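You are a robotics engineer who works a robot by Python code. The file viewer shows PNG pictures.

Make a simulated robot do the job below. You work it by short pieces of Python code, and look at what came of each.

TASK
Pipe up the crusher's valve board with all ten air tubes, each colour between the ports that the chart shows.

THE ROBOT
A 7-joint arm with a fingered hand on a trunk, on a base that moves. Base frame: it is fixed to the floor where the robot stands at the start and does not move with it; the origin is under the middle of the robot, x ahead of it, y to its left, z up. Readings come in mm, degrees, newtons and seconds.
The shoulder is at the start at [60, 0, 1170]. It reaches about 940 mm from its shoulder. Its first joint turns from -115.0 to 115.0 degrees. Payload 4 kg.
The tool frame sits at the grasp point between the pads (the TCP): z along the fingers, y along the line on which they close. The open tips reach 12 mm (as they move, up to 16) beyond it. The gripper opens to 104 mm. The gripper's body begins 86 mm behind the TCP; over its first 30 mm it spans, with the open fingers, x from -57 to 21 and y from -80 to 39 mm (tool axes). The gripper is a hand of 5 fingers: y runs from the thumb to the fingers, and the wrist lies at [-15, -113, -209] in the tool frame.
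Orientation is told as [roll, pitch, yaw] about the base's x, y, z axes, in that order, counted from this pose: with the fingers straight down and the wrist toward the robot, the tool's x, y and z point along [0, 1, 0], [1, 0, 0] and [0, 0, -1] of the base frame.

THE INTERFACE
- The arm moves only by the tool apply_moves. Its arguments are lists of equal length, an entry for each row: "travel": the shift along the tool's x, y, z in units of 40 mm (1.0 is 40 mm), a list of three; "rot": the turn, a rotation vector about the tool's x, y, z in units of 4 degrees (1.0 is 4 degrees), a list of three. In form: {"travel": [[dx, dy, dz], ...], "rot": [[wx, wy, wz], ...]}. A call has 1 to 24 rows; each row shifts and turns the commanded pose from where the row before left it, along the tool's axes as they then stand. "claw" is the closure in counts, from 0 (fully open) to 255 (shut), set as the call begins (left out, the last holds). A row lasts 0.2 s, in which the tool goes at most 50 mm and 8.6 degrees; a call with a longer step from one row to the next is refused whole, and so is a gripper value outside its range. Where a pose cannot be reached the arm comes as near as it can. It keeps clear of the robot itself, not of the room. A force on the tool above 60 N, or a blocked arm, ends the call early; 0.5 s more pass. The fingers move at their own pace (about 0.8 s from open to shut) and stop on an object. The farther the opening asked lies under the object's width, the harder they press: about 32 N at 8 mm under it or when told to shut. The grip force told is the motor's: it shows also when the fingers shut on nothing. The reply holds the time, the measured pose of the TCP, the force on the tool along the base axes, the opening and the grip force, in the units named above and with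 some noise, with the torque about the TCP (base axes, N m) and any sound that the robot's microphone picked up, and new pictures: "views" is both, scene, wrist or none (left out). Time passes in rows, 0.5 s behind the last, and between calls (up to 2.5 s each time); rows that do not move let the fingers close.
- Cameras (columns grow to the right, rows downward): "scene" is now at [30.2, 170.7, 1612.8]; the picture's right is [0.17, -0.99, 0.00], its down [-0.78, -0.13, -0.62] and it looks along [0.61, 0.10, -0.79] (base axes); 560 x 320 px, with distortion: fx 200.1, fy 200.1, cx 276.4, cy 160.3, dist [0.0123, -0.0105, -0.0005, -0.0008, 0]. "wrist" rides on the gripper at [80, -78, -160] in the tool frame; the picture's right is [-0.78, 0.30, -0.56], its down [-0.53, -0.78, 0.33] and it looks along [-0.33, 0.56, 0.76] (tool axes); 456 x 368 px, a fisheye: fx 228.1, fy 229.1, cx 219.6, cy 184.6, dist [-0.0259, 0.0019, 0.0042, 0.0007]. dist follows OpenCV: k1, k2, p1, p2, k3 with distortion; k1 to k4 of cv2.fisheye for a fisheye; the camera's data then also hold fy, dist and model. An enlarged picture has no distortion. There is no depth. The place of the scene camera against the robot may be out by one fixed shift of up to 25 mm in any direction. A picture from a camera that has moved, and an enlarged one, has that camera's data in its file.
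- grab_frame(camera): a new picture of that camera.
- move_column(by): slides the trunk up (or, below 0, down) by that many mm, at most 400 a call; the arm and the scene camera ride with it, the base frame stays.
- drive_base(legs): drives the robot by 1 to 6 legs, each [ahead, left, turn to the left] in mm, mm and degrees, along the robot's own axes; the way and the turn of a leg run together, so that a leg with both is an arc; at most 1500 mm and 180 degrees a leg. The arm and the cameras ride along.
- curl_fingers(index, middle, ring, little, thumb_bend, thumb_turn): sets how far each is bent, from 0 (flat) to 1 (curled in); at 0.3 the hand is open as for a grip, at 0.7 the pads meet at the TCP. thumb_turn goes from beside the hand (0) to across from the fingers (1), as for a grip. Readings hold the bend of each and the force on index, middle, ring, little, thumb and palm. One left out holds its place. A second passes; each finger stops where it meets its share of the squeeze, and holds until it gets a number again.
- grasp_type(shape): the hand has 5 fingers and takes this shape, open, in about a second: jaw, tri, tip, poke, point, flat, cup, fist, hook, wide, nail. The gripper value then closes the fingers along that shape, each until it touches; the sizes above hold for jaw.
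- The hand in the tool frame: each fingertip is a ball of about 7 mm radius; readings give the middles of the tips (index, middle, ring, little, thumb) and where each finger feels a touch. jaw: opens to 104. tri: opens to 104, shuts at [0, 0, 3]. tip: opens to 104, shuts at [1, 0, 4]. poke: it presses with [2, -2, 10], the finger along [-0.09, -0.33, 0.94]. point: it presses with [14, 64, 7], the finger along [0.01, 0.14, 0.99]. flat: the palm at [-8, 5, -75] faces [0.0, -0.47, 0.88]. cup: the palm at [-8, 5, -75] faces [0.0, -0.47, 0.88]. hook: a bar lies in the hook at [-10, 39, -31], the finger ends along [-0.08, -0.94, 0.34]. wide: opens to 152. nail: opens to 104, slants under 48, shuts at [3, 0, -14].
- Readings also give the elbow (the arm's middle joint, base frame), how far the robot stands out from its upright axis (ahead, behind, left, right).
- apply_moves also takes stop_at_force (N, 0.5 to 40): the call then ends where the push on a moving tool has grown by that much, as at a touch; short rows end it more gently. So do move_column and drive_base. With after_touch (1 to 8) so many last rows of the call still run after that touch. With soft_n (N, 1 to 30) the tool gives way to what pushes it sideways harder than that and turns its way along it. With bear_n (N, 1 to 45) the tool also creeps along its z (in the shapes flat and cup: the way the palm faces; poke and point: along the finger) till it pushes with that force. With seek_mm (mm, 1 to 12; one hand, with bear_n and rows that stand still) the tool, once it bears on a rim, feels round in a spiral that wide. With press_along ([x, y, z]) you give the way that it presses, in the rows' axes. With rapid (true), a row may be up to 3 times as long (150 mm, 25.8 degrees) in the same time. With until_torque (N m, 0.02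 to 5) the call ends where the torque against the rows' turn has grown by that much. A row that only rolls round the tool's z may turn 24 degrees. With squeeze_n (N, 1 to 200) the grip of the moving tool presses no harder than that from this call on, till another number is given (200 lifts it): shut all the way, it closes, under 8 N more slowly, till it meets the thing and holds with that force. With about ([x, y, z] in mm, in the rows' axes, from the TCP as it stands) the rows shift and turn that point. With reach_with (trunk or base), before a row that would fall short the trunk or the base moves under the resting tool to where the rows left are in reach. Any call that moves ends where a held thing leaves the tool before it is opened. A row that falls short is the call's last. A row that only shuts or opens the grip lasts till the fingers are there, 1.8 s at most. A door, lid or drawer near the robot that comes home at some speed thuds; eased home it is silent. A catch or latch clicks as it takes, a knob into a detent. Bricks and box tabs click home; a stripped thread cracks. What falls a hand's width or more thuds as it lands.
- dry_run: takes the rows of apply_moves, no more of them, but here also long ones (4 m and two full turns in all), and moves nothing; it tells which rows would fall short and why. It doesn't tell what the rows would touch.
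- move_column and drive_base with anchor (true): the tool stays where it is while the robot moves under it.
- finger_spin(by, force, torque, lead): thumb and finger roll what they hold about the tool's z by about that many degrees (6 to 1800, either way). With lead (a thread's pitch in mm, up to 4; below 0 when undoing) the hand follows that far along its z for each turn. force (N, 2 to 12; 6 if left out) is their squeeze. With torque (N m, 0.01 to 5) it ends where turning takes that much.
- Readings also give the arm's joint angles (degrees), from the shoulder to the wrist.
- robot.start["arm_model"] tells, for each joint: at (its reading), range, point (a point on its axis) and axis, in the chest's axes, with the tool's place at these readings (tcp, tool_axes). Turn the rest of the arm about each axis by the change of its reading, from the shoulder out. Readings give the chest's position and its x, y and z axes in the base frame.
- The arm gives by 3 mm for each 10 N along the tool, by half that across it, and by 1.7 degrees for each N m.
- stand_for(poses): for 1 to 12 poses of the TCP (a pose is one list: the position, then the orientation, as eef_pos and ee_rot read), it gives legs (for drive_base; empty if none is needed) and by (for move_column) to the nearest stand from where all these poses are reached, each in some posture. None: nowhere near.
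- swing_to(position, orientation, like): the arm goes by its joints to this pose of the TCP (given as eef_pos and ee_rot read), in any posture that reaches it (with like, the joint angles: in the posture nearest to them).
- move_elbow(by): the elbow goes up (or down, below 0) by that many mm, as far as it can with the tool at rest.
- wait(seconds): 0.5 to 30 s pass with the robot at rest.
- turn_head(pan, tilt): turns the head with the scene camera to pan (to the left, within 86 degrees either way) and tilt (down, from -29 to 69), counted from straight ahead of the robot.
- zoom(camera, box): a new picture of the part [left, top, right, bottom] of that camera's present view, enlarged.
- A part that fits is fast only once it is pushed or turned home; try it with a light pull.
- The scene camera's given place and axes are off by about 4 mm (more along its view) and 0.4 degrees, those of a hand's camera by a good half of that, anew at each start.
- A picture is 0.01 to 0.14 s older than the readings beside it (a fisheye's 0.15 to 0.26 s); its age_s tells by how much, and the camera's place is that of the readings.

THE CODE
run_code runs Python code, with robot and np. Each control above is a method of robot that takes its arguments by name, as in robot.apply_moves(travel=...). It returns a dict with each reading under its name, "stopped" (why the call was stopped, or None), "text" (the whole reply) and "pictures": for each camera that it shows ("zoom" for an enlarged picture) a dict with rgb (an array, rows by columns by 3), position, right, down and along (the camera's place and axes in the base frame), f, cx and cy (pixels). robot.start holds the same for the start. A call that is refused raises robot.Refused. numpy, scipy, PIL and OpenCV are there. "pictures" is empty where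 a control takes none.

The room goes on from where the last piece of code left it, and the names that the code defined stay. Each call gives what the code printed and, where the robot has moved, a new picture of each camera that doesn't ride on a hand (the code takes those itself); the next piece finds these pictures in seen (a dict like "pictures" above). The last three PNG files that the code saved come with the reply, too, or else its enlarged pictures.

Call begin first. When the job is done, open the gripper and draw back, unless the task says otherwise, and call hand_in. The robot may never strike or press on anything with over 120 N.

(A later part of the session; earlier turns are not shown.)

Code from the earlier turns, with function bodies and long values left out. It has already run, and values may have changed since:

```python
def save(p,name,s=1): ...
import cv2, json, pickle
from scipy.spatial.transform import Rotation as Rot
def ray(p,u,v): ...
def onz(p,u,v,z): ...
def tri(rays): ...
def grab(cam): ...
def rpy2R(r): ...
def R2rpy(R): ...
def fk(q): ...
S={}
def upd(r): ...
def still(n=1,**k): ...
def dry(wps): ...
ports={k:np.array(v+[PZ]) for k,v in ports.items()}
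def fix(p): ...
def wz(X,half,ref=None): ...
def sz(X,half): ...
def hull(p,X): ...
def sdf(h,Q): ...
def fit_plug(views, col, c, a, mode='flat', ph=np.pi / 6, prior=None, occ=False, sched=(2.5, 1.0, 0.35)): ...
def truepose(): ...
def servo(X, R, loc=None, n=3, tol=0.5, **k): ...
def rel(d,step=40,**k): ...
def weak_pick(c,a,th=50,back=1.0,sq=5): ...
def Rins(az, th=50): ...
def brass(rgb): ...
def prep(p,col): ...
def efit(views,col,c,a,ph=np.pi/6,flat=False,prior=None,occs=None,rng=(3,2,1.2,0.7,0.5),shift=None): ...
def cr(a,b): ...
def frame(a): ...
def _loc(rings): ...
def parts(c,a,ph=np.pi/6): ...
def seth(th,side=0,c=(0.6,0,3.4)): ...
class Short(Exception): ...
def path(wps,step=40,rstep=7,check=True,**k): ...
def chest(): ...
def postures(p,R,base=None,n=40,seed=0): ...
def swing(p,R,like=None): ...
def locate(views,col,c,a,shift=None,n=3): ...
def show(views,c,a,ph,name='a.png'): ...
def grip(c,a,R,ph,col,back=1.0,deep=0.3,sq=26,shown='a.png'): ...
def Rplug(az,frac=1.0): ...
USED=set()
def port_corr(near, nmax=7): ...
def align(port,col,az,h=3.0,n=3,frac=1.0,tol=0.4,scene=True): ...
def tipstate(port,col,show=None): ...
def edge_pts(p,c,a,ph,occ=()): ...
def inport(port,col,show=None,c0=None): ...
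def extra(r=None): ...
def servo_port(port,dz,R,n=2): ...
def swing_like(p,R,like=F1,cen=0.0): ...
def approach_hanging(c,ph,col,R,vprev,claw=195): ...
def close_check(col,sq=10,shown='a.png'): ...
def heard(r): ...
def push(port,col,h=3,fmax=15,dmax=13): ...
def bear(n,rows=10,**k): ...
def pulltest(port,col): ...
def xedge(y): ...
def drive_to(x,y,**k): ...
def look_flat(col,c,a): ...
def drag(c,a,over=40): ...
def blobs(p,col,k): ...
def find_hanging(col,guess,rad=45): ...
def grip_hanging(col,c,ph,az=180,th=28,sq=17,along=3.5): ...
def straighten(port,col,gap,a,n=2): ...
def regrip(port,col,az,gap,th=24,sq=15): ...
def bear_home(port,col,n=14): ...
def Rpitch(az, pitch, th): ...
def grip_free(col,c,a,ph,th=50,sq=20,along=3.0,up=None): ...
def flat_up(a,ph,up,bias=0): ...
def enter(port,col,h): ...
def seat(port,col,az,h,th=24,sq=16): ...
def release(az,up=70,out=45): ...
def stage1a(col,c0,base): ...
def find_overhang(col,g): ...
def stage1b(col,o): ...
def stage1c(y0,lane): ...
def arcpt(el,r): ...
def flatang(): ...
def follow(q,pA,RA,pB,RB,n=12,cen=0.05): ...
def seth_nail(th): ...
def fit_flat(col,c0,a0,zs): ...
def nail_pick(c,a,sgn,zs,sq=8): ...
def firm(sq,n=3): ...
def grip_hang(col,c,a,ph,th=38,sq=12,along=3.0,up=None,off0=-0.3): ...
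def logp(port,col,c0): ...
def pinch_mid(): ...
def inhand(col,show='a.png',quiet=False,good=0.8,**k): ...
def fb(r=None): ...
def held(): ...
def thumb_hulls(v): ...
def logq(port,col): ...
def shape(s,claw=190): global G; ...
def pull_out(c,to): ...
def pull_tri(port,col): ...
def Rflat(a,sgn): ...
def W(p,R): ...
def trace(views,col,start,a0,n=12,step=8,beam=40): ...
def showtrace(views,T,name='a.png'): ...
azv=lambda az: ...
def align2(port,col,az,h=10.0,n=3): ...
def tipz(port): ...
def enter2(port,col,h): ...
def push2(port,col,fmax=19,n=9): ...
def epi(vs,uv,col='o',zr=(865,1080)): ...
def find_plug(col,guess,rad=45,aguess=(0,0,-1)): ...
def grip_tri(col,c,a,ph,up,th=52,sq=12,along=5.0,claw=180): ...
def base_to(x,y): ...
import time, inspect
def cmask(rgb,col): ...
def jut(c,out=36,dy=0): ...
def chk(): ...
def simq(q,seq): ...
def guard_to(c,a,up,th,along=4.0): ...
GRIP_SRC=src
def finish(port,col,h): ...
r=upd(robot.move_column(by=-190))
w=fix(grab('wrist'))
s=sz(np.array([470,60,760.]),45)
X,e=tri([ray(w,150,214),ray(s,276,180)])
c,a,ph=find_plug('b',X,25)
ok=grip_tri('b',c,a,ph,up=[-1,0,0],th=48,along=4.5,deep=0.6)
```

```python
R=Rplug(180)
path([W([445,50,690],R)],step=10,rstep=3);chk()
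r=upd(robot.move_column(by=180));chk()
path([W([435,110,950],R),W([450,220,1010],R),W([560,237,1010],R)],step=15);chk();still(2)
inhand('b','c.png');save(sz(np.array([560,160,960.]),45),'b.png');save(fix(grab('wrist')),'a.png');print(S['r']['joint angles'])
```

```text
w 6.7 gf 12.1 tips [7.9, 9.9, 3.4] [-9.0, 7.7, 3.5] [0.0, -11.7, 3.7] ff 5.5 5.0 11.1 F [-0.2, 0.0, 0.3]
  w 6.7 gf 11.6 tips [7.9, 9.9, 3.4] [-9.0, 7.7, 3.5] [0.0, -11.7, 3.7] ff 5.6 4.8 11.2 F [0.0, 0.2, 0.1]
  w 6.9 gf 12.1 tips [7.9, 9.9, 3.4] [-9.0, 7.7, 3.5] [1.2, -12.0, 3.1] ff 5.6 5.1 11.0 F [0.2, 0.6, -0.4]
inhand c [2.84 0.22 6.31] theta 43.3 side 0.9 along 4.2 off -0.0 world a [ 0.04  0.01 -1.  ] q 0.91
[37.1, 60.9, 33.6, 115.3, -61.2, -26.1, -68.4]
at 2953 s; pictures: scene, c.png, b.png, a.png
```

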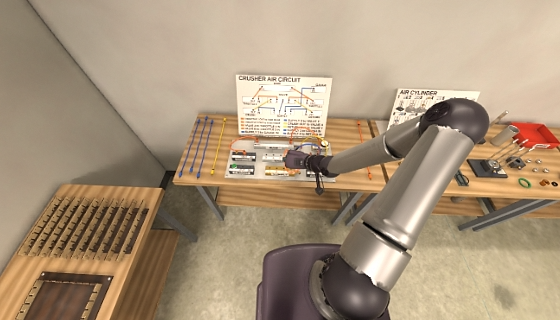

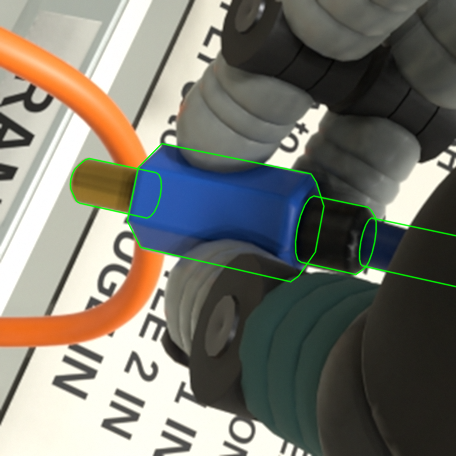

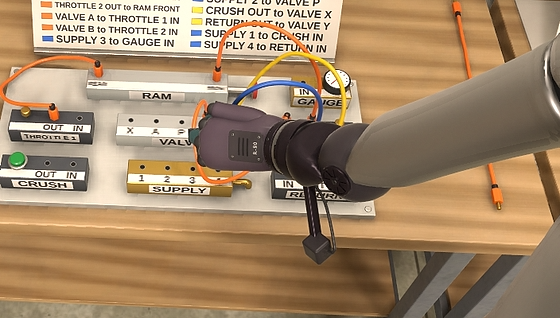

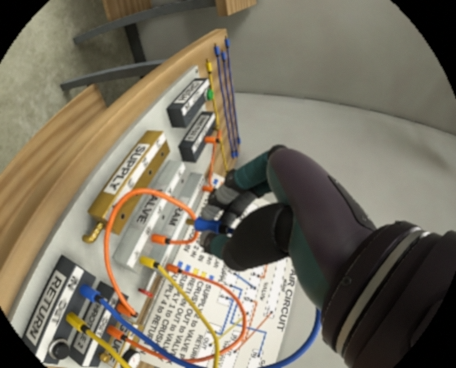

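```python
path([W([588,235,990],Rplug(182)),W([587,236,945],Rplug(182))],step=9);chk();still(2)
save(fix(grab('wrist')),'b.png')
h=align2('S4','b',182);print(h,S['r']['mean force']);fb();save(fix(grab('wrist')),'c.png')
```

```text
w 6.9 gf 12.9 tips [7.9, 9.9, 3.4] [-9.0, 7.7, 3.5] [1.2, -12.0, 3.1] ff 5.6 5.0 11.0 F [0.6, 0.0, 0.3]
tip-port [-1.07 -2.86 23.78] tilt 1.1 th 44.1 side 0.4 along 4.3 q 0.92 7 F [-0.12, 0.17, -0.48]
tip-port [-1.27 -0.35  8.99] tilt 0.2 th 43.9 side 0.6 along 4.4 q 0.91 5 F [-0.32, 0.53, -0.39]
tip-port [-0.04  0.09 10.17] tilt 0.8 th 44.2 side 0.8 along 4.4 q 0.90 5 F [-0.26, 0.13, -0.24]
final tip-port [ 0.3  -0.12  2.61] 4
2.6098852238242216 [0.33, 0.05, -0.08]
  w 6.9 gf 12.4 tips [7.9, 9.9, 3.4] [-9.0, 7.7, 3.5] [1.2, -12.0, 3.1] ff 5.6 5.0 11.0 F [0.33, 0.05, -0.08]
at 2961 s; pictures: scene, b.png, a.png, c.png
```

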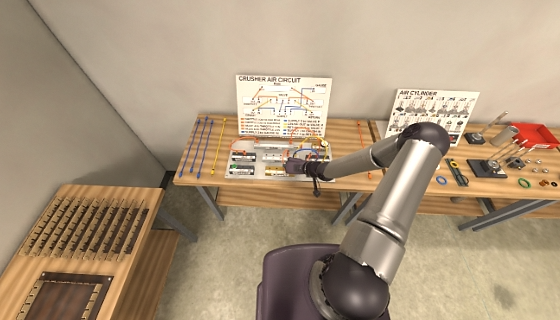

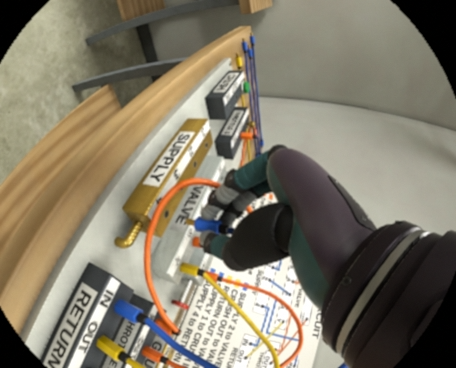

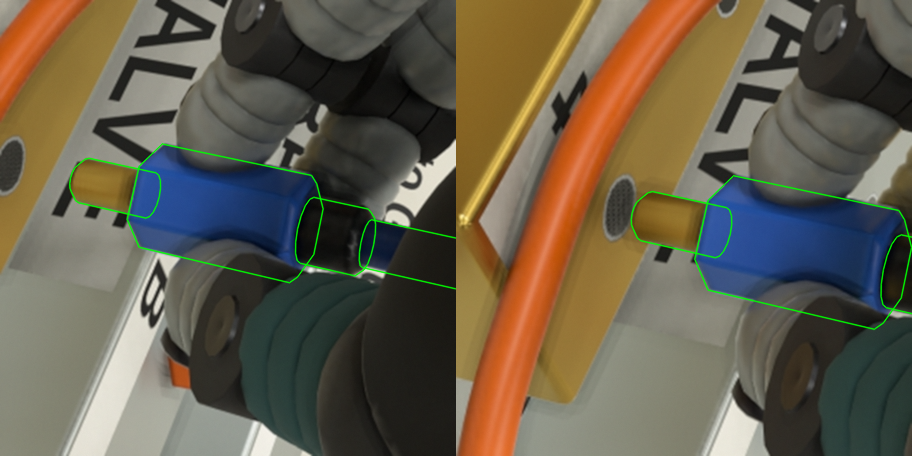

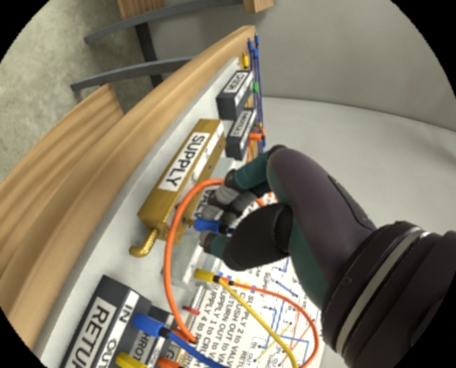

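```python
ok=finish('S4','b',h);print(ok)
```

```text
depth -0.3 [-0.05  0.14 -0.24]
  depth 0.9 [-0.28  0.43  0.08]
  depth 3.1 [-0.48 -0.35  2.18]
  depth 4.2 [-0.26 -0.36  3.55]
  depth 4.2 [-0.79 -0.76  4.58]
  depth 6.7 [-0.94  0.05  3.49]
  depth 6.5 [-0.76 -0.52  5.67]
  depth 6.5 [-0.07 -0.06  6.06]
  gap 5.8 a [ 0.04  0.02 -1.  ] q 0.81 F [0.26, -0.01, 5.98] G-axis [0.5  0.85 3.18] []
  w 6.9 gf 12.3 tips [8.2, 9.5, 4.3] [-9.0, 7.7, 3.5] [0.2, -11.8, 2.6] ff 5.3 5.9 11.9 F [0.26, -0.01, 5.98]
  push [-1.13  0.15  6.48] []
  push [ 0.47  0.95 10.28] []
  push [-0.53  0.15  9.38] []
  push [-1.13  1.45 13.38] ['heard: snap']
  gap 0.5 a [ 0.03  0.02 -1.  ] q 0.86 F [-0.98, 1.11, 12.36] G-axis [-0.11  0.62  2.75] []
  w 7.0 gf 12.1 tips [8.2, 9.5, 4.3] [-9.6, 7.3, 2.8] [-0.8, -12.4, 3.0] ff 11.0 6.8 12.8 F [-0.98, 1.11, 12.36]
  gap 0.4 a [ 0.05  0.03 -1.  ] q 0.83 F [0.0, 0.09, -3.74] G-axis [0.34 0.55 4.34] []
pull [0.0, 0.09, -3.74] 0.43223104035564575
True
at 2975 s; pictures: scene, b.png, c.png
```

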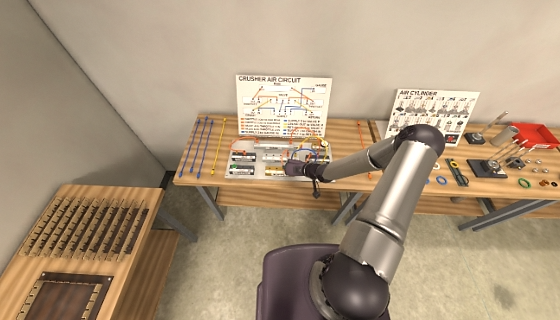

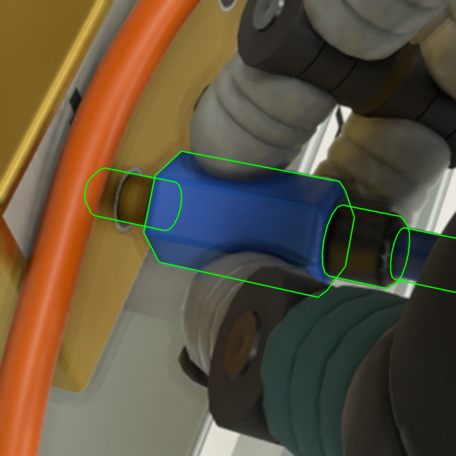

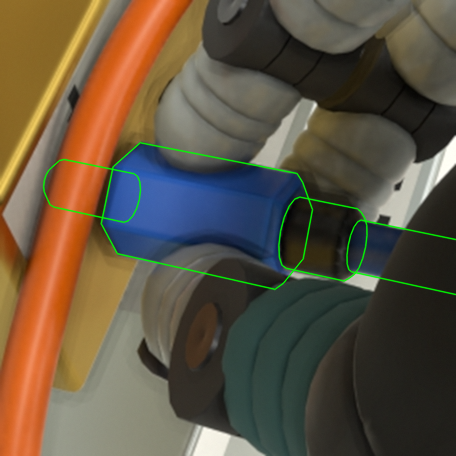

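```python
rel([0,0,-1.5]);still(4,claw=195);USED.add('S4');fb()
rel(azv(182)*14+[0,0,18],step=5);print(S['r']['contact_force'])
rel(azv(182)*40+[0,0,35],step=8);print(S['r']['contact_force'])
rel([-100,-40,40],step=25);print(S['r']['contact_force'])
r=drive_to(10,330);still(2)
save(fix(grab('wrist')),'a.png');save(sz(np.array([640,220,940.]),42),'b.png');print(S['p'])
```

```text
w 26.4 gf 0.1 tips [9.3, 19.1, 3.7] [-9.2, 18.9, 4.0] [0.0, -20.6, 2.6] ff 0.0 0.0 0.1 F [0.04, 0.27, -1.04]
[0.9, -0.4, 0.8]
[0.8, 0.8, 0.2]
[0.4, -0.1, 0.2]
[ 428.5  355.9 1003.1]
at 2985 s; pictures: scene, a.png, b.png
```

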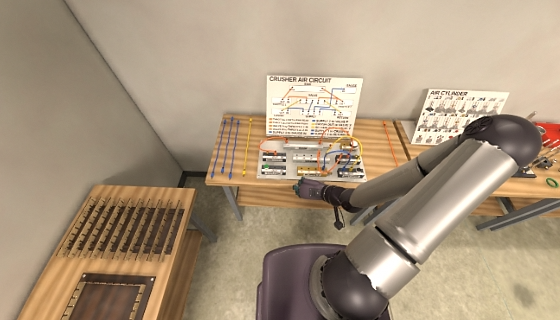

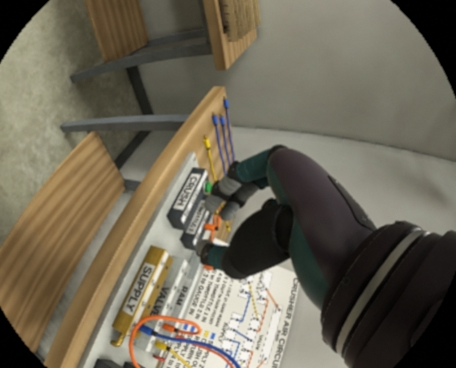

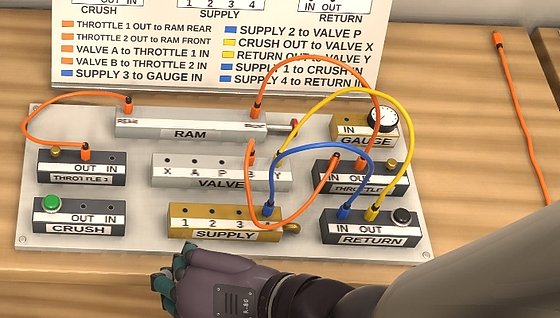

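```python
r=drive_to(10,555);print(r['stopped']);shape('nail',190)
path([([480,660,1000],rpy2R([-15,0,90])),([553,707,945],rpy2R([0,0,90]))],step=30);still(2);print(S['r']['joint angles'],chest()[0])
w=fix(grab('wrist'));save(cv2.resize(w['rgb'],None,fx=2,fy=2),'a.png')
def near_flat(col,c0,zs=850,half=45):
    w=fix(grab('wrist'));v=wz(np.array(c0,float),half,w);bl=blobs(v,col,int(8.5*v['f']/((c0-v['position'])@v['along']))|1)
    P=[onz(v,*b[0],zs+6) for b in bl];P.sort(key=lambda p:np.linalg.norm(p-c0));return P[0]
c0=near_flat('b',np.array([566,707,856.]));print(c0)
c,a,q=fit_flat('b',c0,np.array([-1,0,0.]),850)
```

```text
None
[34.9, 92.4, 67.5, 83.8, -55.3, 43.3, -61.1] [   9.7  547.5 1304.2]
[565.13 708.24 856.  ]
flat plug [564.16 708.13 856.  ] [-1. -0.  0.] [0.9366123676300049]
at 2993 s; pictures: scene, a.png, c.png
```

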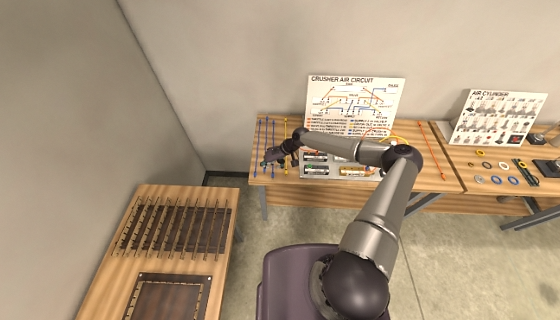

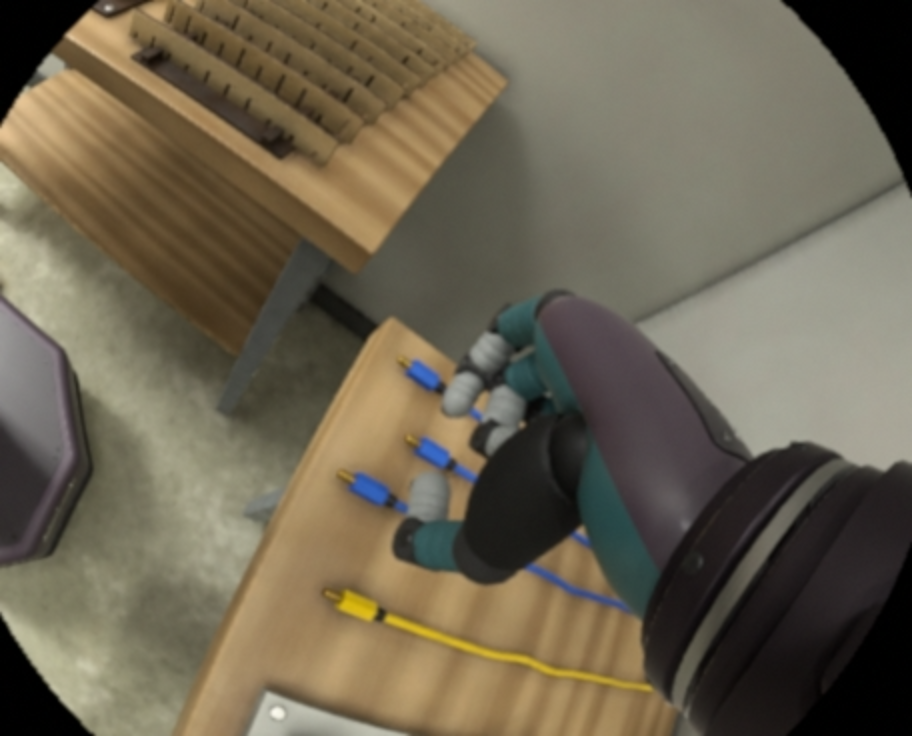

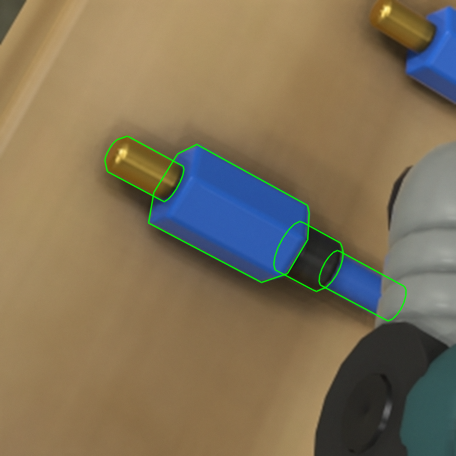

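```python
path([(c+[0,0,45],Rflat(a,1))],step=15);still(2)
c,a,q=fit_flat('b',c,a,850)
ok=nail_pick(c,a,1,850);print(ok,S['p'])
if ok:
    g=jut(c,44,dy=-8);print(g)
    shape('tri',180)
    path([([g[0]+40,g[1]-7,950],rpy2R([10,0,90]))],step=20);still(3)
    c,a,ph=find_plug('b',g,25,(-1,0,-0.3));print(c,a,xedge(c[1])-c[0],S['r']['joint angles'])
```

```text
flat plug [565.21 707.9  856.  ] [-1. -0. -0.] [0.9480302333831787]
[0.07 0.52 5.85] [-0.13, -0.36, 0.81]
  w 23.9 gf 0.0 tips [1.9, 18.3, -13.8]  [2.7, -19.8, -15.1] ff 2.7 0.0 1.6 F [-0.29, -0.19, 1.74]
[0.5  1.23 1.63]
  w 9.8 gf 4.8 tips [4.3, 10.7, -14.1]  [3.5, -14.0, -14.8] ff 6.0 0.0 5.5 F [0.17, 0.43, 3.03]
  w 9.3 gf 5.3 tips [3.4, 10.7, -13.4]  [3.5, -14.0, -14.8] ff 3.7 0.1 3.5 F [0.0, -0.9, -0.2]
  w 8.4 gf 7.8 tips [2.9, 10.3, -14.2]  [1.9, -12.9, -15.3] ff 6.6 0.1 6.2 F [-0.34, 0.17, -0.08]
True [569.8 708.9 856.9]
plug about [566.62 706.86 871.54]
  w 7.6 gf 8.2 tips [4.1, 10.0, -13.6]  [2.3, -13.7, -14.7] ff 6.3 0.0 6.2 F [-0.1, 0.8, -0.4]
  w 7.6 gf 7.7 tips [4.1, 10.0, -13.6]  [2.3, -13.7, -14.7] ff 6.4 0.1 6.3 F [0.12, -0.2, 0.03]
[482.12 699.9  848.  ]
plug c [483.11 698.91 844.18] a [-0.97 -0.03 -0.24] q [0.92 0.91] shift [-0.    0.   -0.3  -0.12]
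[483.11 698.91 844.18] [-0.97 -0.03 -0.24] 42.96223144649474 [35.9, 91.8, 67.0, 82.6, -47.6, 51.2, -61.8]
at 3019 s; pictures: scene, a.png, c.png
```

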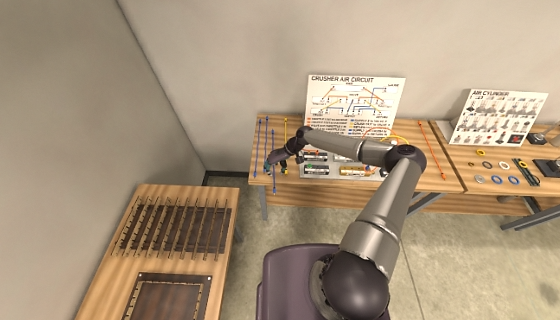

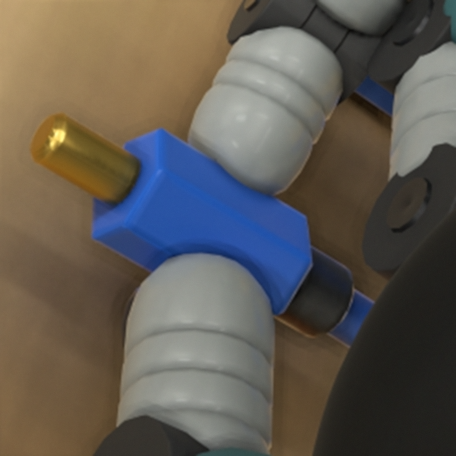

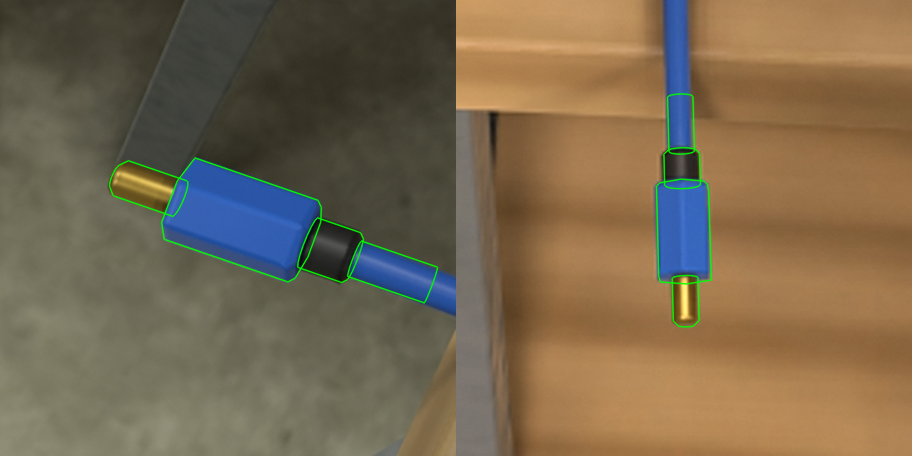

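```python
GRIP_SRC=GRIP_SRC.replace('abs(q@d+deep)<1.0','abs(q@d+deep)<0.65').replace('abs(q@a-along)<1.3','abs(q@a-along)<0.9').replace('range(2):','range(3):').replace('if k or','if k==2 or').replace('deep=2.0','deep=0.2').replace('along=5.0','along=4.3');exec(GRIP_SRC)
ok=grip_tri('b',c,a,ph,up=[0,0,1],th=45);print(ok,S['r']['joint angles'])
```

```text
rpy [31.12  0.   92.04]
  open: along 4.9 off -0.1 y 1.4 q 0.94 moved [0.29 0.39 0.13] F [-0.6, 0.37, 0.1]
  w 6.3 gf 12.0 tips [8.0, 12.1, 4.2] [-8.9, 11.0, 4.2] [0.3, -10.1, 1.8] ff 5.9 5.0 11.0 F [0.08, 0.06, -0.1]
inhand c [2.59 2.82 7.25] theta 41.3 side -2.9 along 5.0 off 0.7 world a [-0.95 -0.08 -0.3 ] q 0.94
True [24.8, 107.5, 64.0, 56.7, -40.3, 69.2, -68.4]
at 3027 s; pictures: scene, b.png, c.png
```

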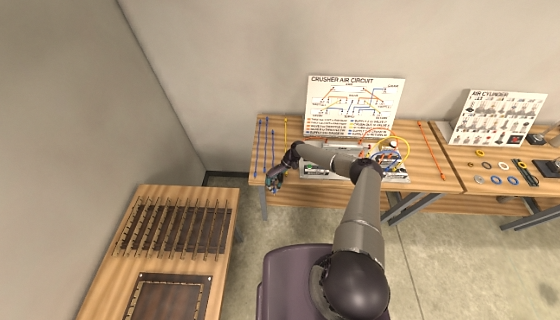

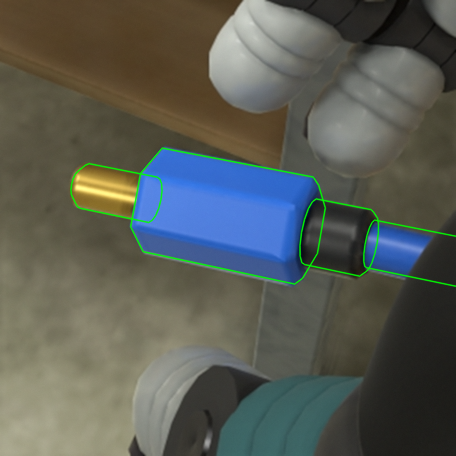

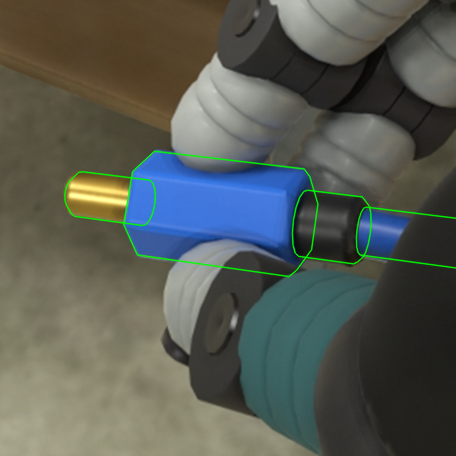

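```python
def halfway(Ra,Rb,t=0.5): return Rot.from_rotvec(t*Rot.from_matrix(Rb@Ra.T).as_rotvec()).as_matrix()@Ra
def first_route(y0,port,az,x0=520):
    P=ports[port];R1=Rins(az,47);Rh=rpy2R([0,0,az-90-5])
    A=[W([x0,y0,930],rpy2R([20,0,90])),W([x0+80,y0,1080],rpy2R([10,0,80])),W([x0+110,y0-10,1275],rpy2R([5,0,50])),W([560,y0-50,1275],Rh),W([430,y0-100,1275],Rh),W([425,P[1]+120,1150],Rh),W([425,P[1]+70,1020],Rh)]
    B=[W([500,P[1]+50,1015],halfway(Rh,R1)),W([P[0]-15,P[1]+35,985],R1),W([P[0],P[1]+25,945],R1)]
    return A,B
A,B=first_route(699,'S3',78)
print(dry(A+B))
```

```text
every row is in reach
fingertips at the last pose, as now bent (base frame): [[602.0, 301.0, 939.0], [599.0, 290.0, 951.0], [590.0, 331.0, 1009.0], [588.0, 327.0, 1021.0], [580.0, 301.0, 945.0]]
at 3027 s; pictures: scene
```

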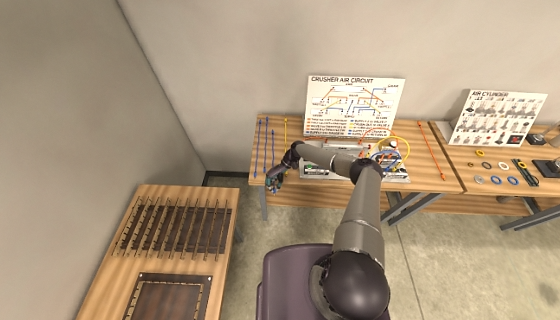

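```python
path(A[:2],step=20,rstep=5);chk();print(S['r']['joint angles'],S['r']['elbow'])
path(A[2:4],step=20,rstep=6);chk();print(S['r']['joint angles'],S['r']['elbow'],chest()[0])
inhand('b','c.png',good=0.6)
q=np.array(S['r']['joint angles']);cp,CA=chest();wp=[(S['p'],S['R'])]+A[4:]+B
for (p0,R0),(p1,R1) in zip(wp[:-1],wp[1:]):
    q,mx=follow(q,CA.T@(p0-cp),CA.T@R0,CA.T@(p1-cp),CA.T@R1);print(p1.round(),q.round(),round(mx,1),(cp+CA@fk(q)[2][3]).round())
```

```text
w 6.0 gf 8.6 tips [9.2, 10.5, 4.3] [-8.9, 11.0, 4.2] [0.3, -10.1, 1.8] ff 4.1 4.2 8.0 F [-0.8, 0.1, -0.6]
[32.2, 80.7, 74.2, 73.2, -40.3, 59.1, -52.2] [361.7, 364.8, 1361.2]
  w 7.5 gf 8.3 tips [9.1, 11.3, 3.5] [-8.4, 9.8, 4.2] [0.0, -10.6, 3.5] ff 4.9 4.7 8.0 F [-0.8, 0.7, -0.3]
[18.7, 18.4, 43.4, 102.2, -52.5, 44.5, 69.4] [172.9, 514.3, 1636.7] [   8.6  548.4 1305. ]
inhand c [3.32 1.61 6.68] theta 47.6 side -3.2 along 4.3 off 0.1 world a [ 0.16  0.72 -0.68] q 0.72
[ 429.  600. 1279.] [ 19. -10.  31. 126. -25.  32.  48.] 0.0 [  11.  566. 1650.]
[ 424.  393. 1154.] [ 60.  14.  34. 132.  13.  -1. -26.] 0.0 [ 112.  472. 1644.]
[ 424.  343. 1024.] [ 57.  42.  21. 127.  -6. -21. -21.] 0.0 [ 198.  350. 1564.]
[ 500.  325. 1018.] [ 11.  47. -11. 116.  25. -24. -35.] 0.0 [ 319.  500. 1545.]
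[572. 311. 987.] [-22.  73. -41.  98.  60. -17. -50.] 0.0 [ 379.  673. 1406.]
[587. 301. 947.] [-22.  83. -44.  91.  60. -13. -43.] 0.0 [ 389.  681. 1350.]
at 3036 s; pictures: scene, c.png
```

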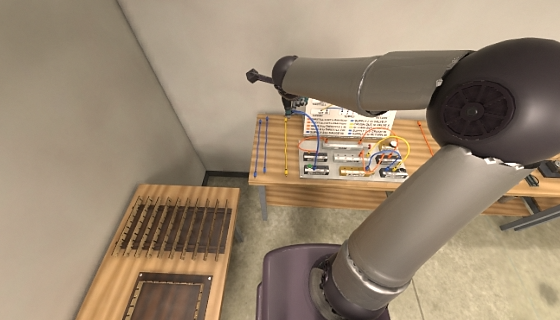

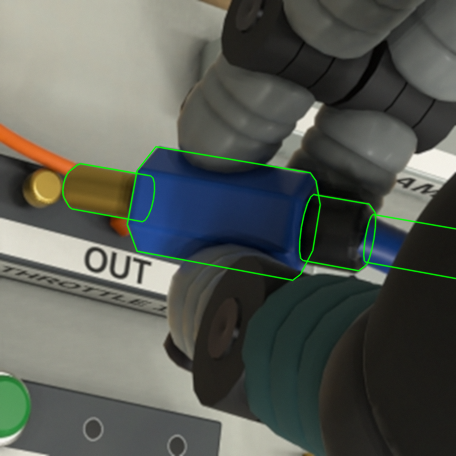

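```python
Rh=A[-1][1]
path([W([490,600,1268],Rh),W([440,520,1200],Rh),W([428,400,1100],Rh),W([428,345,1020],Rh)],step=22,rstep=5);chk();print(S['r']['joint angles'])
inhand('b',None,good=0.6);R1=Rplug(78)
path([W([500,325,1015],halfway(Rh,R1)),W([572,310,985],R1),W([587,300,948],R1)],step=12,rstep=4);chk();still(2);print(S['r']['joint angles'])
inhand('b','c.png',good=0.6);save(sz(np.array([560,260,930.]),35),'b.png');save(fix(grab('wrist')),'a.png')
```

```text
w 5.9 gf 7.7 tips [9.1, 11.3, 3.5] [-8.7, 10.7, 4.0] [0.0, -10.6, 3.5] ff 4.9 4.2 7.9 F [0.1, 0.4, -0.7]
[79.0, 53.9, 46.1, 126.8, -149.7, 25.4, 108.4]
inhand c [3.6  1.42 5.98] theta 48.5 side -1.8 along 4.2 off -0.5 world a [ 0.12  0.42 -0.9 ] q 0.85
  w 7.6 gf 8.6 tips [10.0, 12.4, 5.0] [-8.2, 9.8, 3.3] [-0.2, -8.9, 2.9] ff 5.8 3.3 8.0 F [-0.8, -0.9, -0.1]
[70.5, 83.8, 62.6, 104.9, -152.3, 36.9, 82.8]
inhand c [5.51 1.4  6.7 ] theta 59.0 side -6.3 along 5.9 off 0.2 world a [ 0.2   0.53 -0.82] q 0.73
at 3051 s; pictures: scene, c.png, b.png, a.png
```

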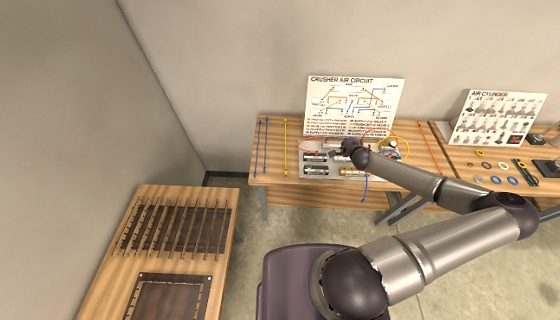

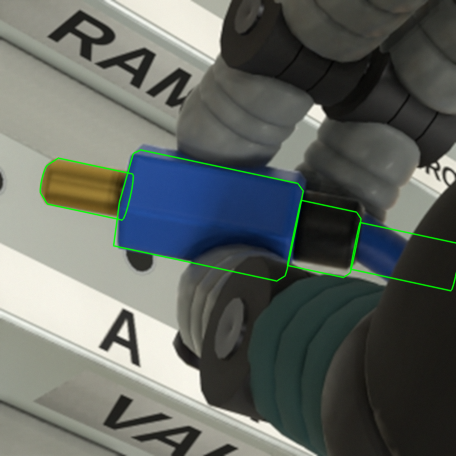

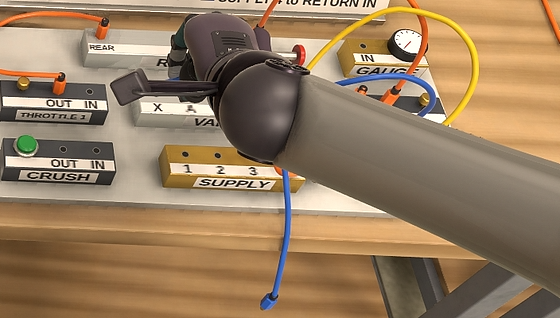

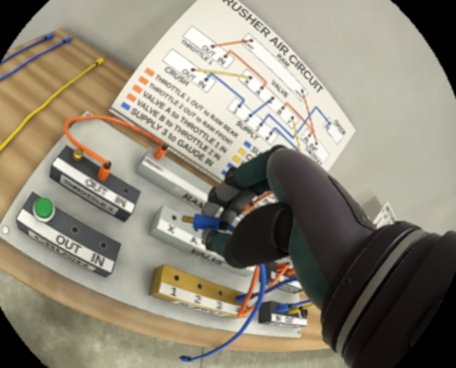

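```python
print(S['p'],R2rpy(S['R']),S['r']['eef_pos'],S['r']['ee_rot'],R2rpy(Rh),R2rpy(R1)); print(S['r']['text'][:1500])
```

```text
[ 604.4  373.9 1004.3] [ -2.6 -13.9  -6.9] [604.4, 373.9, 1004.3] [-2.6, -13.9, -6.9] [46.37 -8.75 -8.75] [-1.85 -1.5  -0.  ]
clock: 3049.7
eef_pos: [604.4, 373.9, 1004.3]
ee_rot: [-2.6, -13.9, -6.9]
contact_force: [-0.4, -0.3, -0.2]
mean force: [-0.09, -0.3, -0.18]
wrist_torque: [0.06, -0.01, 0.03]
gripper_width: 7.6
gripper_force: 8.5
shape: tri
bend: [0.67, 0.69, 1.0, 1.0, 0.68, 1.0]
finger forces: [5.7, 3.1, 0.0, 0.0, 7.8, 0.0]
fingertips: [[10.0, 12.4, 5.0], [-8.2, 9.8, 3.3], [-24.9, -3.6, -65.4], [-37.5, -5.3, -70.9], [-0.2, -8.9, 2.9]]
touch: [[8.6, 7.0, 4.2], [-5.9, 5.6, 1.2], -, -, [0.7, -3.7, 2.4]]
joint angles: [70.5, 83.8, 62.6, 104.9, -152.3, 36.9, 82.8]
elbow: [184.9, 219.5, 1344.1]
joints allow a turn about the tool's z of: [140.0, -320.0]
trunk travel left (down, up): [-886.0, 104.0]
robot x, y, heading: [5.5, 545.2, 0.1]
stands out: [639.0, 276.0, 276.0, 407.0]
chest position: [9.7, 546.9, 1306.5]
chest axes: [[1.0, 0.0033, -0.0013], [-0.0033, 1.0, 0.0007], [0.0013, -0.0007, 1.0]]
head pan, tilt: [0.1, 54.9]
at 3051 s; pictures: none, as the robot has not moved
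```

```python
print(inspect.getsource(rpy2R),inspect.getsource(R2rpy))
R0=np.array([[0,1,0],[1,0,0],[0,0,-1.]]).T
upd(S['r']);print(S['R'],R2rpy(Rh),R2rpy(R1))
import types,dis
used={}
def names(co):
    out=set(i.argval for i in dis.get_instructions(co) if i.opname=='LOAD_GLOBAL')
    for k in co.co_consts:
        if isinstance(k,types.CodeType): out|=names(k)
    return out
for n_,f_ in list(globals().items()):
    if isinstance(f_,types.FunctionType) and f_.__globals__ is globals():
        for g_ in names(f_.__code__):
            if g_ in globals() and not callable(globals()[g_]) and not isinstance(globals()[g_],types.ModuleType): used.setdefault(g_,[]).append(n_)
print({k:v_[:4] for k,v_ in used.items()})
```

```text
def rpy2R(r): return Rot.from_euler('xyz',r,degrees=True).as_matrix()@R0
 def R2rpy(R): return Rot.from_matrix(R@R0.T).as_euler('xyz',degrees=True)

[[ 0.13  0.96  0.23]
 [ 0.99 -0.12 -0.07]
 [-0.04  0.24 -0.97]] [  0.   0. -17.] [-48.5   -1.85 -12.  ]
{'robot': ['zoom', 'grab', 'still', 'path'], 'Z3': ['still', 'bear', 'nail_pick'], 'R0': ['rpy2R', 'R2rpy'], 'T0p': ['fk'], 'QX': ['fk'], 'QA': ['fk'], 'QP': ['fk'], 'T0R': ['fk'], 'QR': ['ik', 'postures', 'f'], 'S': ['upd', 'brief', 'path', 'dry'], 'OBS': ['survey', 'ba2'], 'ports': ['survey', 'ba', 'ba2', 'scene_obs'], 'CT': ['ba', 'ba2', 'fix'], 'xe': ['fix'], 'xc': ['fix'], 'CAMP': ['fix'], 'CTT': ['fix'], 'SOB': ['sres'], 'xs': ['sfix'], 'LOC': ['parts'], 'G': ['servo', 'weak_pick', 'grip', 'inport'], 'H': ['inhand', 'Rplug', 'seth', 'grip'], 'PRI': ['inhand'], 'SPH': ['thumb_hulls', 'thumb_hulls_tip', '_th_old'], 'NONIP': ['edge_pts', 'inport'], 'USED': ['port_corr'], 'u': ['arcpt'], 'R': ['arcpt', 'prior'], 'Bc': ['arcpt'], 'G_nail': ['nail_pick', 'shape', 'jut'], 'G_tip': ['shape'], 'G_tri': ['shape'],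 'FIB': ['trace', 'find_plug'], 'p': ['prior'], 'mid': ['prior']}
at 3051 s; pictures: none, as the robot has not moved
```

```python
Ru=Rplug(80,0.5)
wps=[W([580,335,1000],halfway(S['R'],Ru)),W([580,310,975],Ru),W([587,300,945],Ru)]
print(dry(wps)[:300])
path(wps,step=12,rstep=4);chk();still(2);print(S['r']['joint angles'],S['r']['elbow'])
inhand('b','c.png',good=0.6);save(sz(np.array([560,260,930.]),35),'b.png');save(fix(grab('wrist')),'a.png')
```

```text
every row is in reach
fingertips at the last pose, as now bent (base frame): [[600.0, 305.0, 937.0], [595.0, 297.0, 953.0], [589.0, 350.0, 1001.0], [587.0, 349.0, 1014.0], [578.0, 304.0, 945.0]]
  w 5.5 gf 8.1 tips [9.6, 13.7, 4.0] [-10.1, 7.5, 2.5] [0.0, -8.3, 2.9] ff 6.2 2.9 7.7 F [-0.3, -0.2, -0.4]
[37.3, 84.6, 38.4, 90.1, -147.1, 81.0, 74.6] [343.9, 337.6, 1333.7]
inhand c [7.25 2.59 6.41] theta 53.0 side -10.4 along 8.1 off -2.0 world a [-0.14 -0.08 -0.99] q 0.73
at 3061 s; pictures: scene, c.png, b.png, a.png
```

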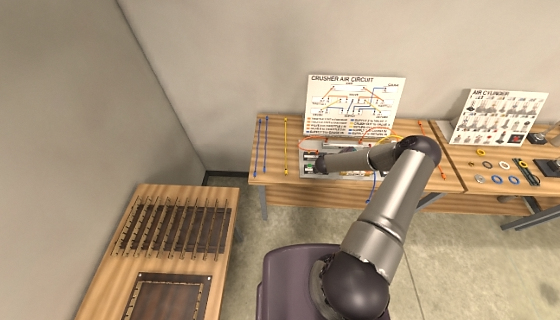

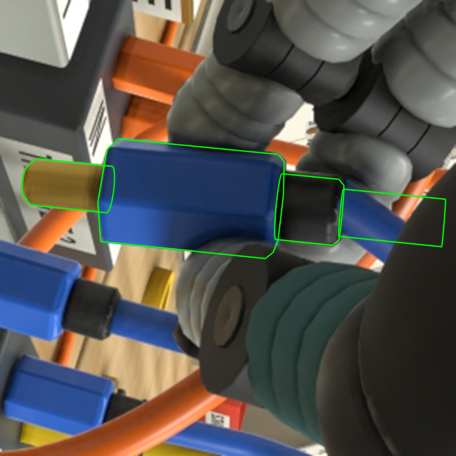

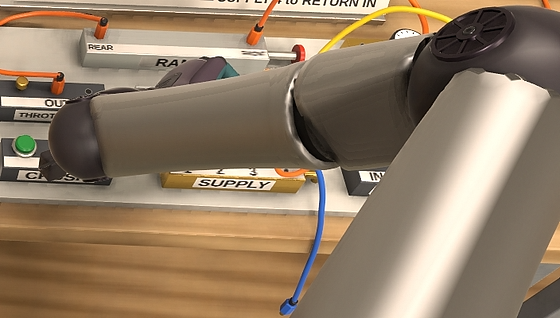

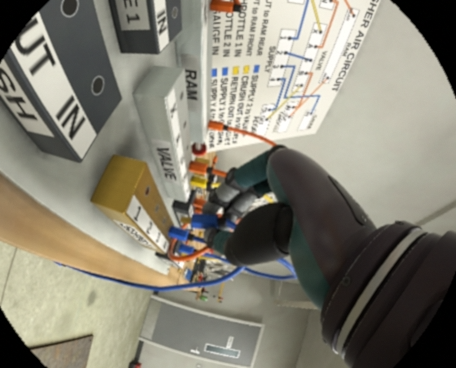

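```python
h=align2('S3','b',84,n=2);print(h,S['r']['mean force']);fb()
if held() and abs(S['r']['mean force'][2])<2.5:
    ok=finish('S3','b',h);print(ok)
```

```text
tip-port [-1.5  25.36 22.1 ] tilt 15.0 th 48.4 side -13.8 along 8.9 q 0.73 5 F [-0.16, 0.06, -0.16]
STOPPED: stopped in row 6: the held thing left the tool; the commanded pose is now the measured one
tip-port [ 6.31 13.8  27.  ] tilt 45.4 th 89.3 side 6.8 along -1.1 q 0.06 6 F [-0.54, 0.4, -0.07]
Traceback (most recent call last):
  File "code311", line 1, in <module>
    h=align2('S3','b',84,n=2);print(h,S['r']['mean force']);fb()
  File "code211", line 6, in align2
    if H['q']<0.5: save(H['im'],'a.png');raise Exception('poor fit')
                                         ^^^^^^^^^^^^^^^^^^^^^^^^^^^
Exception: poor fit
at 3072 s; pictures: scene, a.png
```

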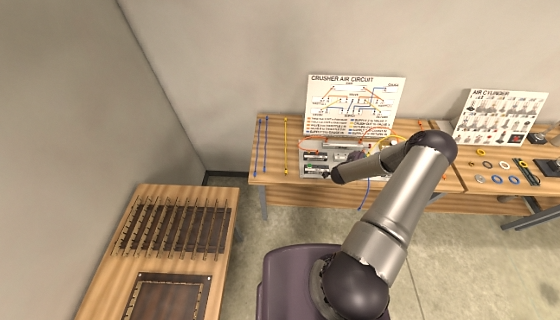

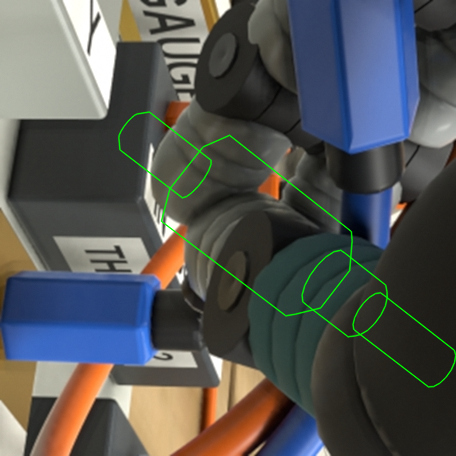

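```python
w=fix(grab('wrist'));save(cv2.resize(w['rgb'],None,fx=2,fy=2),'a.png');save(sz(np.array([540,260,900.]),40),'b.png')
save(wz(w['p']+w['R']@np.array([15,10,-30.]),70,w),'c.png');print(S['p'],R2rpy(S['R']),S['r']['fingertips'],S['r']['finger forces'])
```

```text
[582.1 276.  934.9] [-48.5 -13.6  -5.9] [[9.0, 6.1, 2.7], [-9.4, 5.1, 2.1], [-24.9, -3.6, -65.4], [-37.5, -5.3, -70.9], [-0.5, -1.1, 1.2]] [0.2, 0.0, 0.0, 0.0, 0.0, 0.0]
at 3074 s; pictures: a.png, b.png, c.png
```

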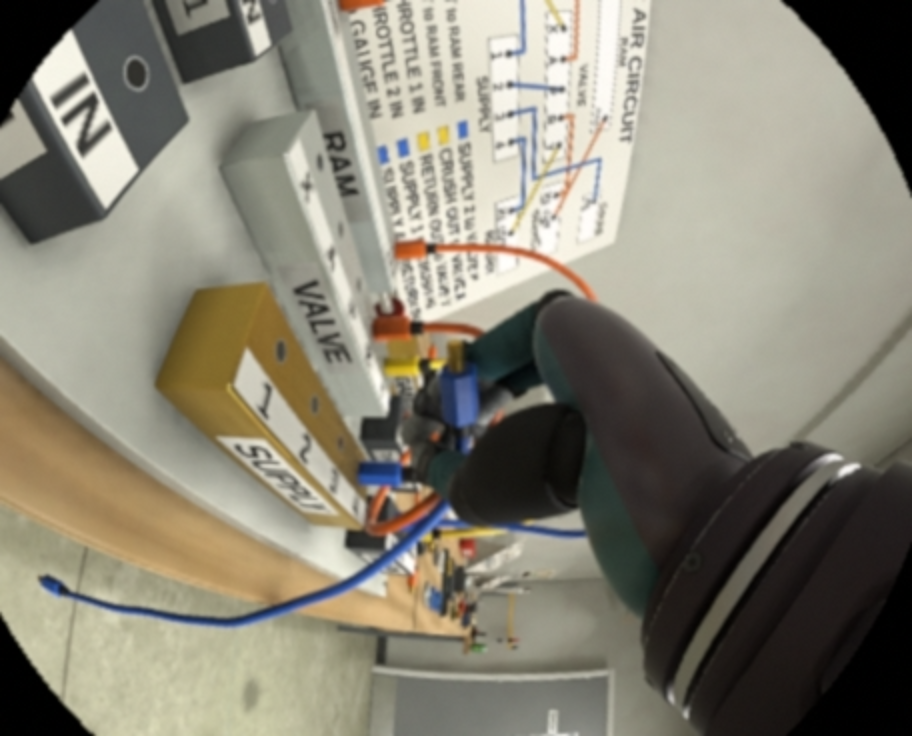

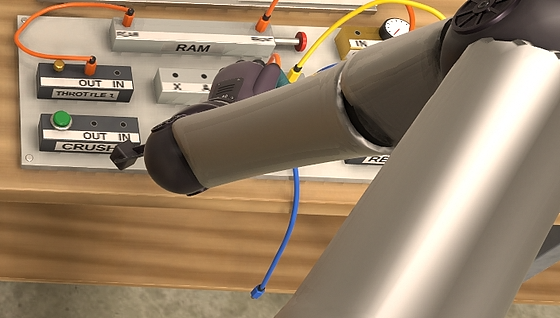

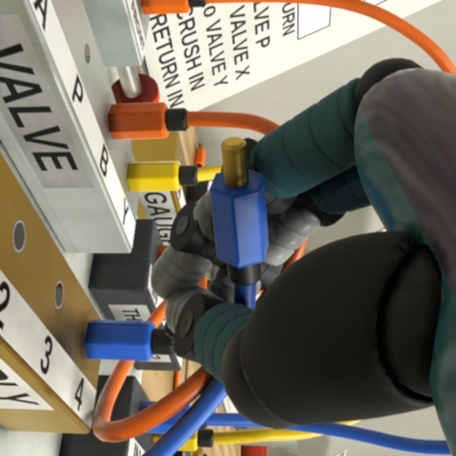

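```python
r=upd(robot.curl_fingers(thumb_bend=0.62));print(r['bend'],r['finger forces'])
r=upd(robot.curl_fingers(index=1.0,middle=1.0));print(r['bend'],r['finger forces'],r['fingertips'])
w=fix(grab('wrist'));save(cv2.resize(w['rgb'],None,fx=2,fy=2),'a.png');save(wz(w['p']+w['R']@np.array([15,10,-30.]),70,w),'c.png')
```

```text
[0.73, 0.73, 1.0, 1.0, 0.62, 1.0] [0.1, 0.1, 0.0, 0.0, 0.0, 0.0]
[0.77, 0.79, 1.0, 1.0, 0.62, 1.0] [0.0, 0.0, 0.0, 0.0, 0.1, 0.1] [[4.9, -10.1, -7.0], [-9.4, -13.4, -9.8], [-24.9, -3.6, -65.4], [-37.5, -5.3, -70.9], [-0.9, -19.8, 2.7]]
at 3077 s; pictures: scene, a.png, c.png
```

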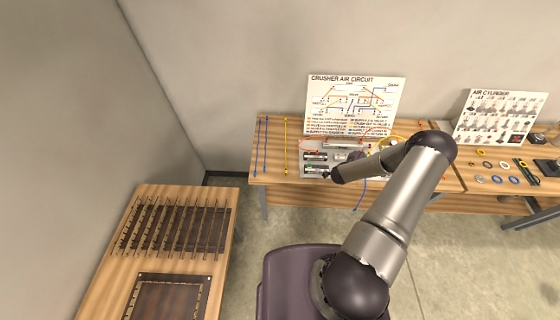

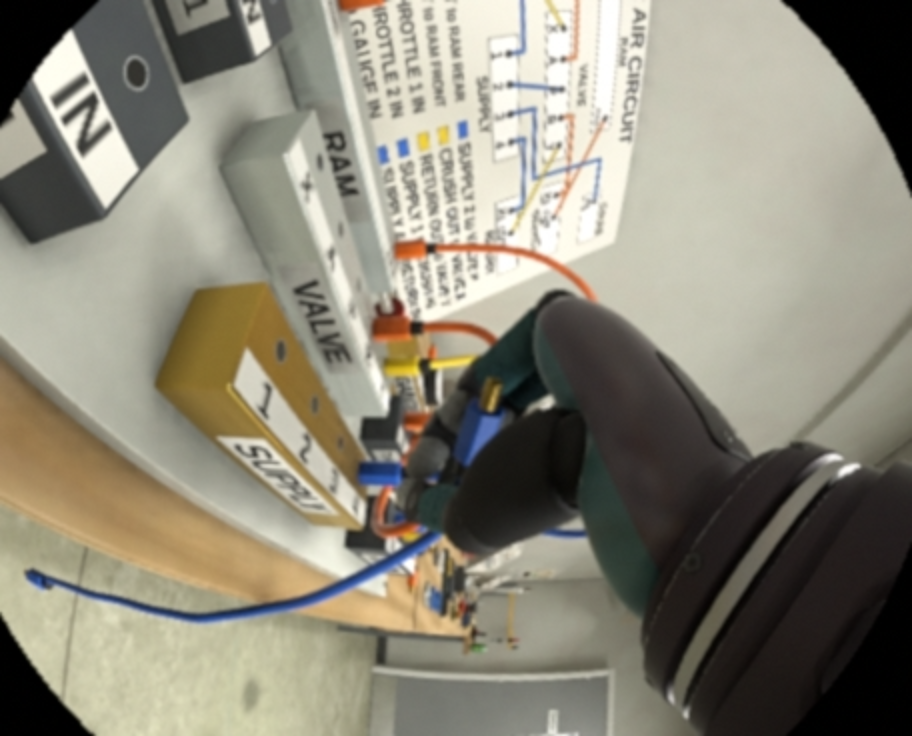

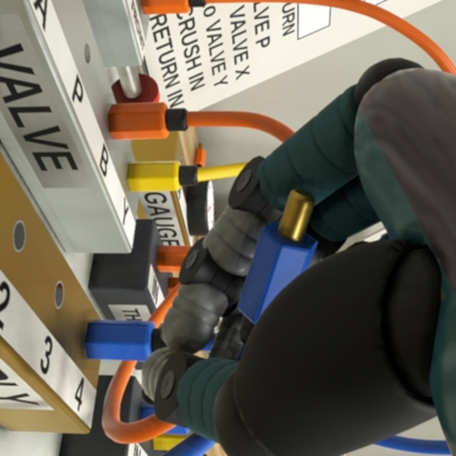

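```python
r=upd(robot.curl_fingers(thumb_bend=0.52));r=upd(robot.curl_fingers(index=1.0,middle=1.0));print(r['bend'],r['finger forces'],r['fingertips'])
w=fix(grab('wrist'));save(cv2.resize(w['rgb'],None,fx=2,fy=2),'a.png');save(wz(w['p']+w['R']@np.array([15,10,-30.]),70,w),'c.png')
```

```text
[0.92, 0.9, 1.0, 1.0, 0.42, 1.0] [0.0, 0.1, 0.1, 0.0, 0.0, 0.0] [[4.0, -16.2, -41.9], [-8.2, -19.4, -37.6], [-24.9, -3.6, -65.4], [-37.5, -5.3, -70.9], [-4.3, -32.0, 3.3]]
at 3083 s; pictures: scene, a.png, c.png
```

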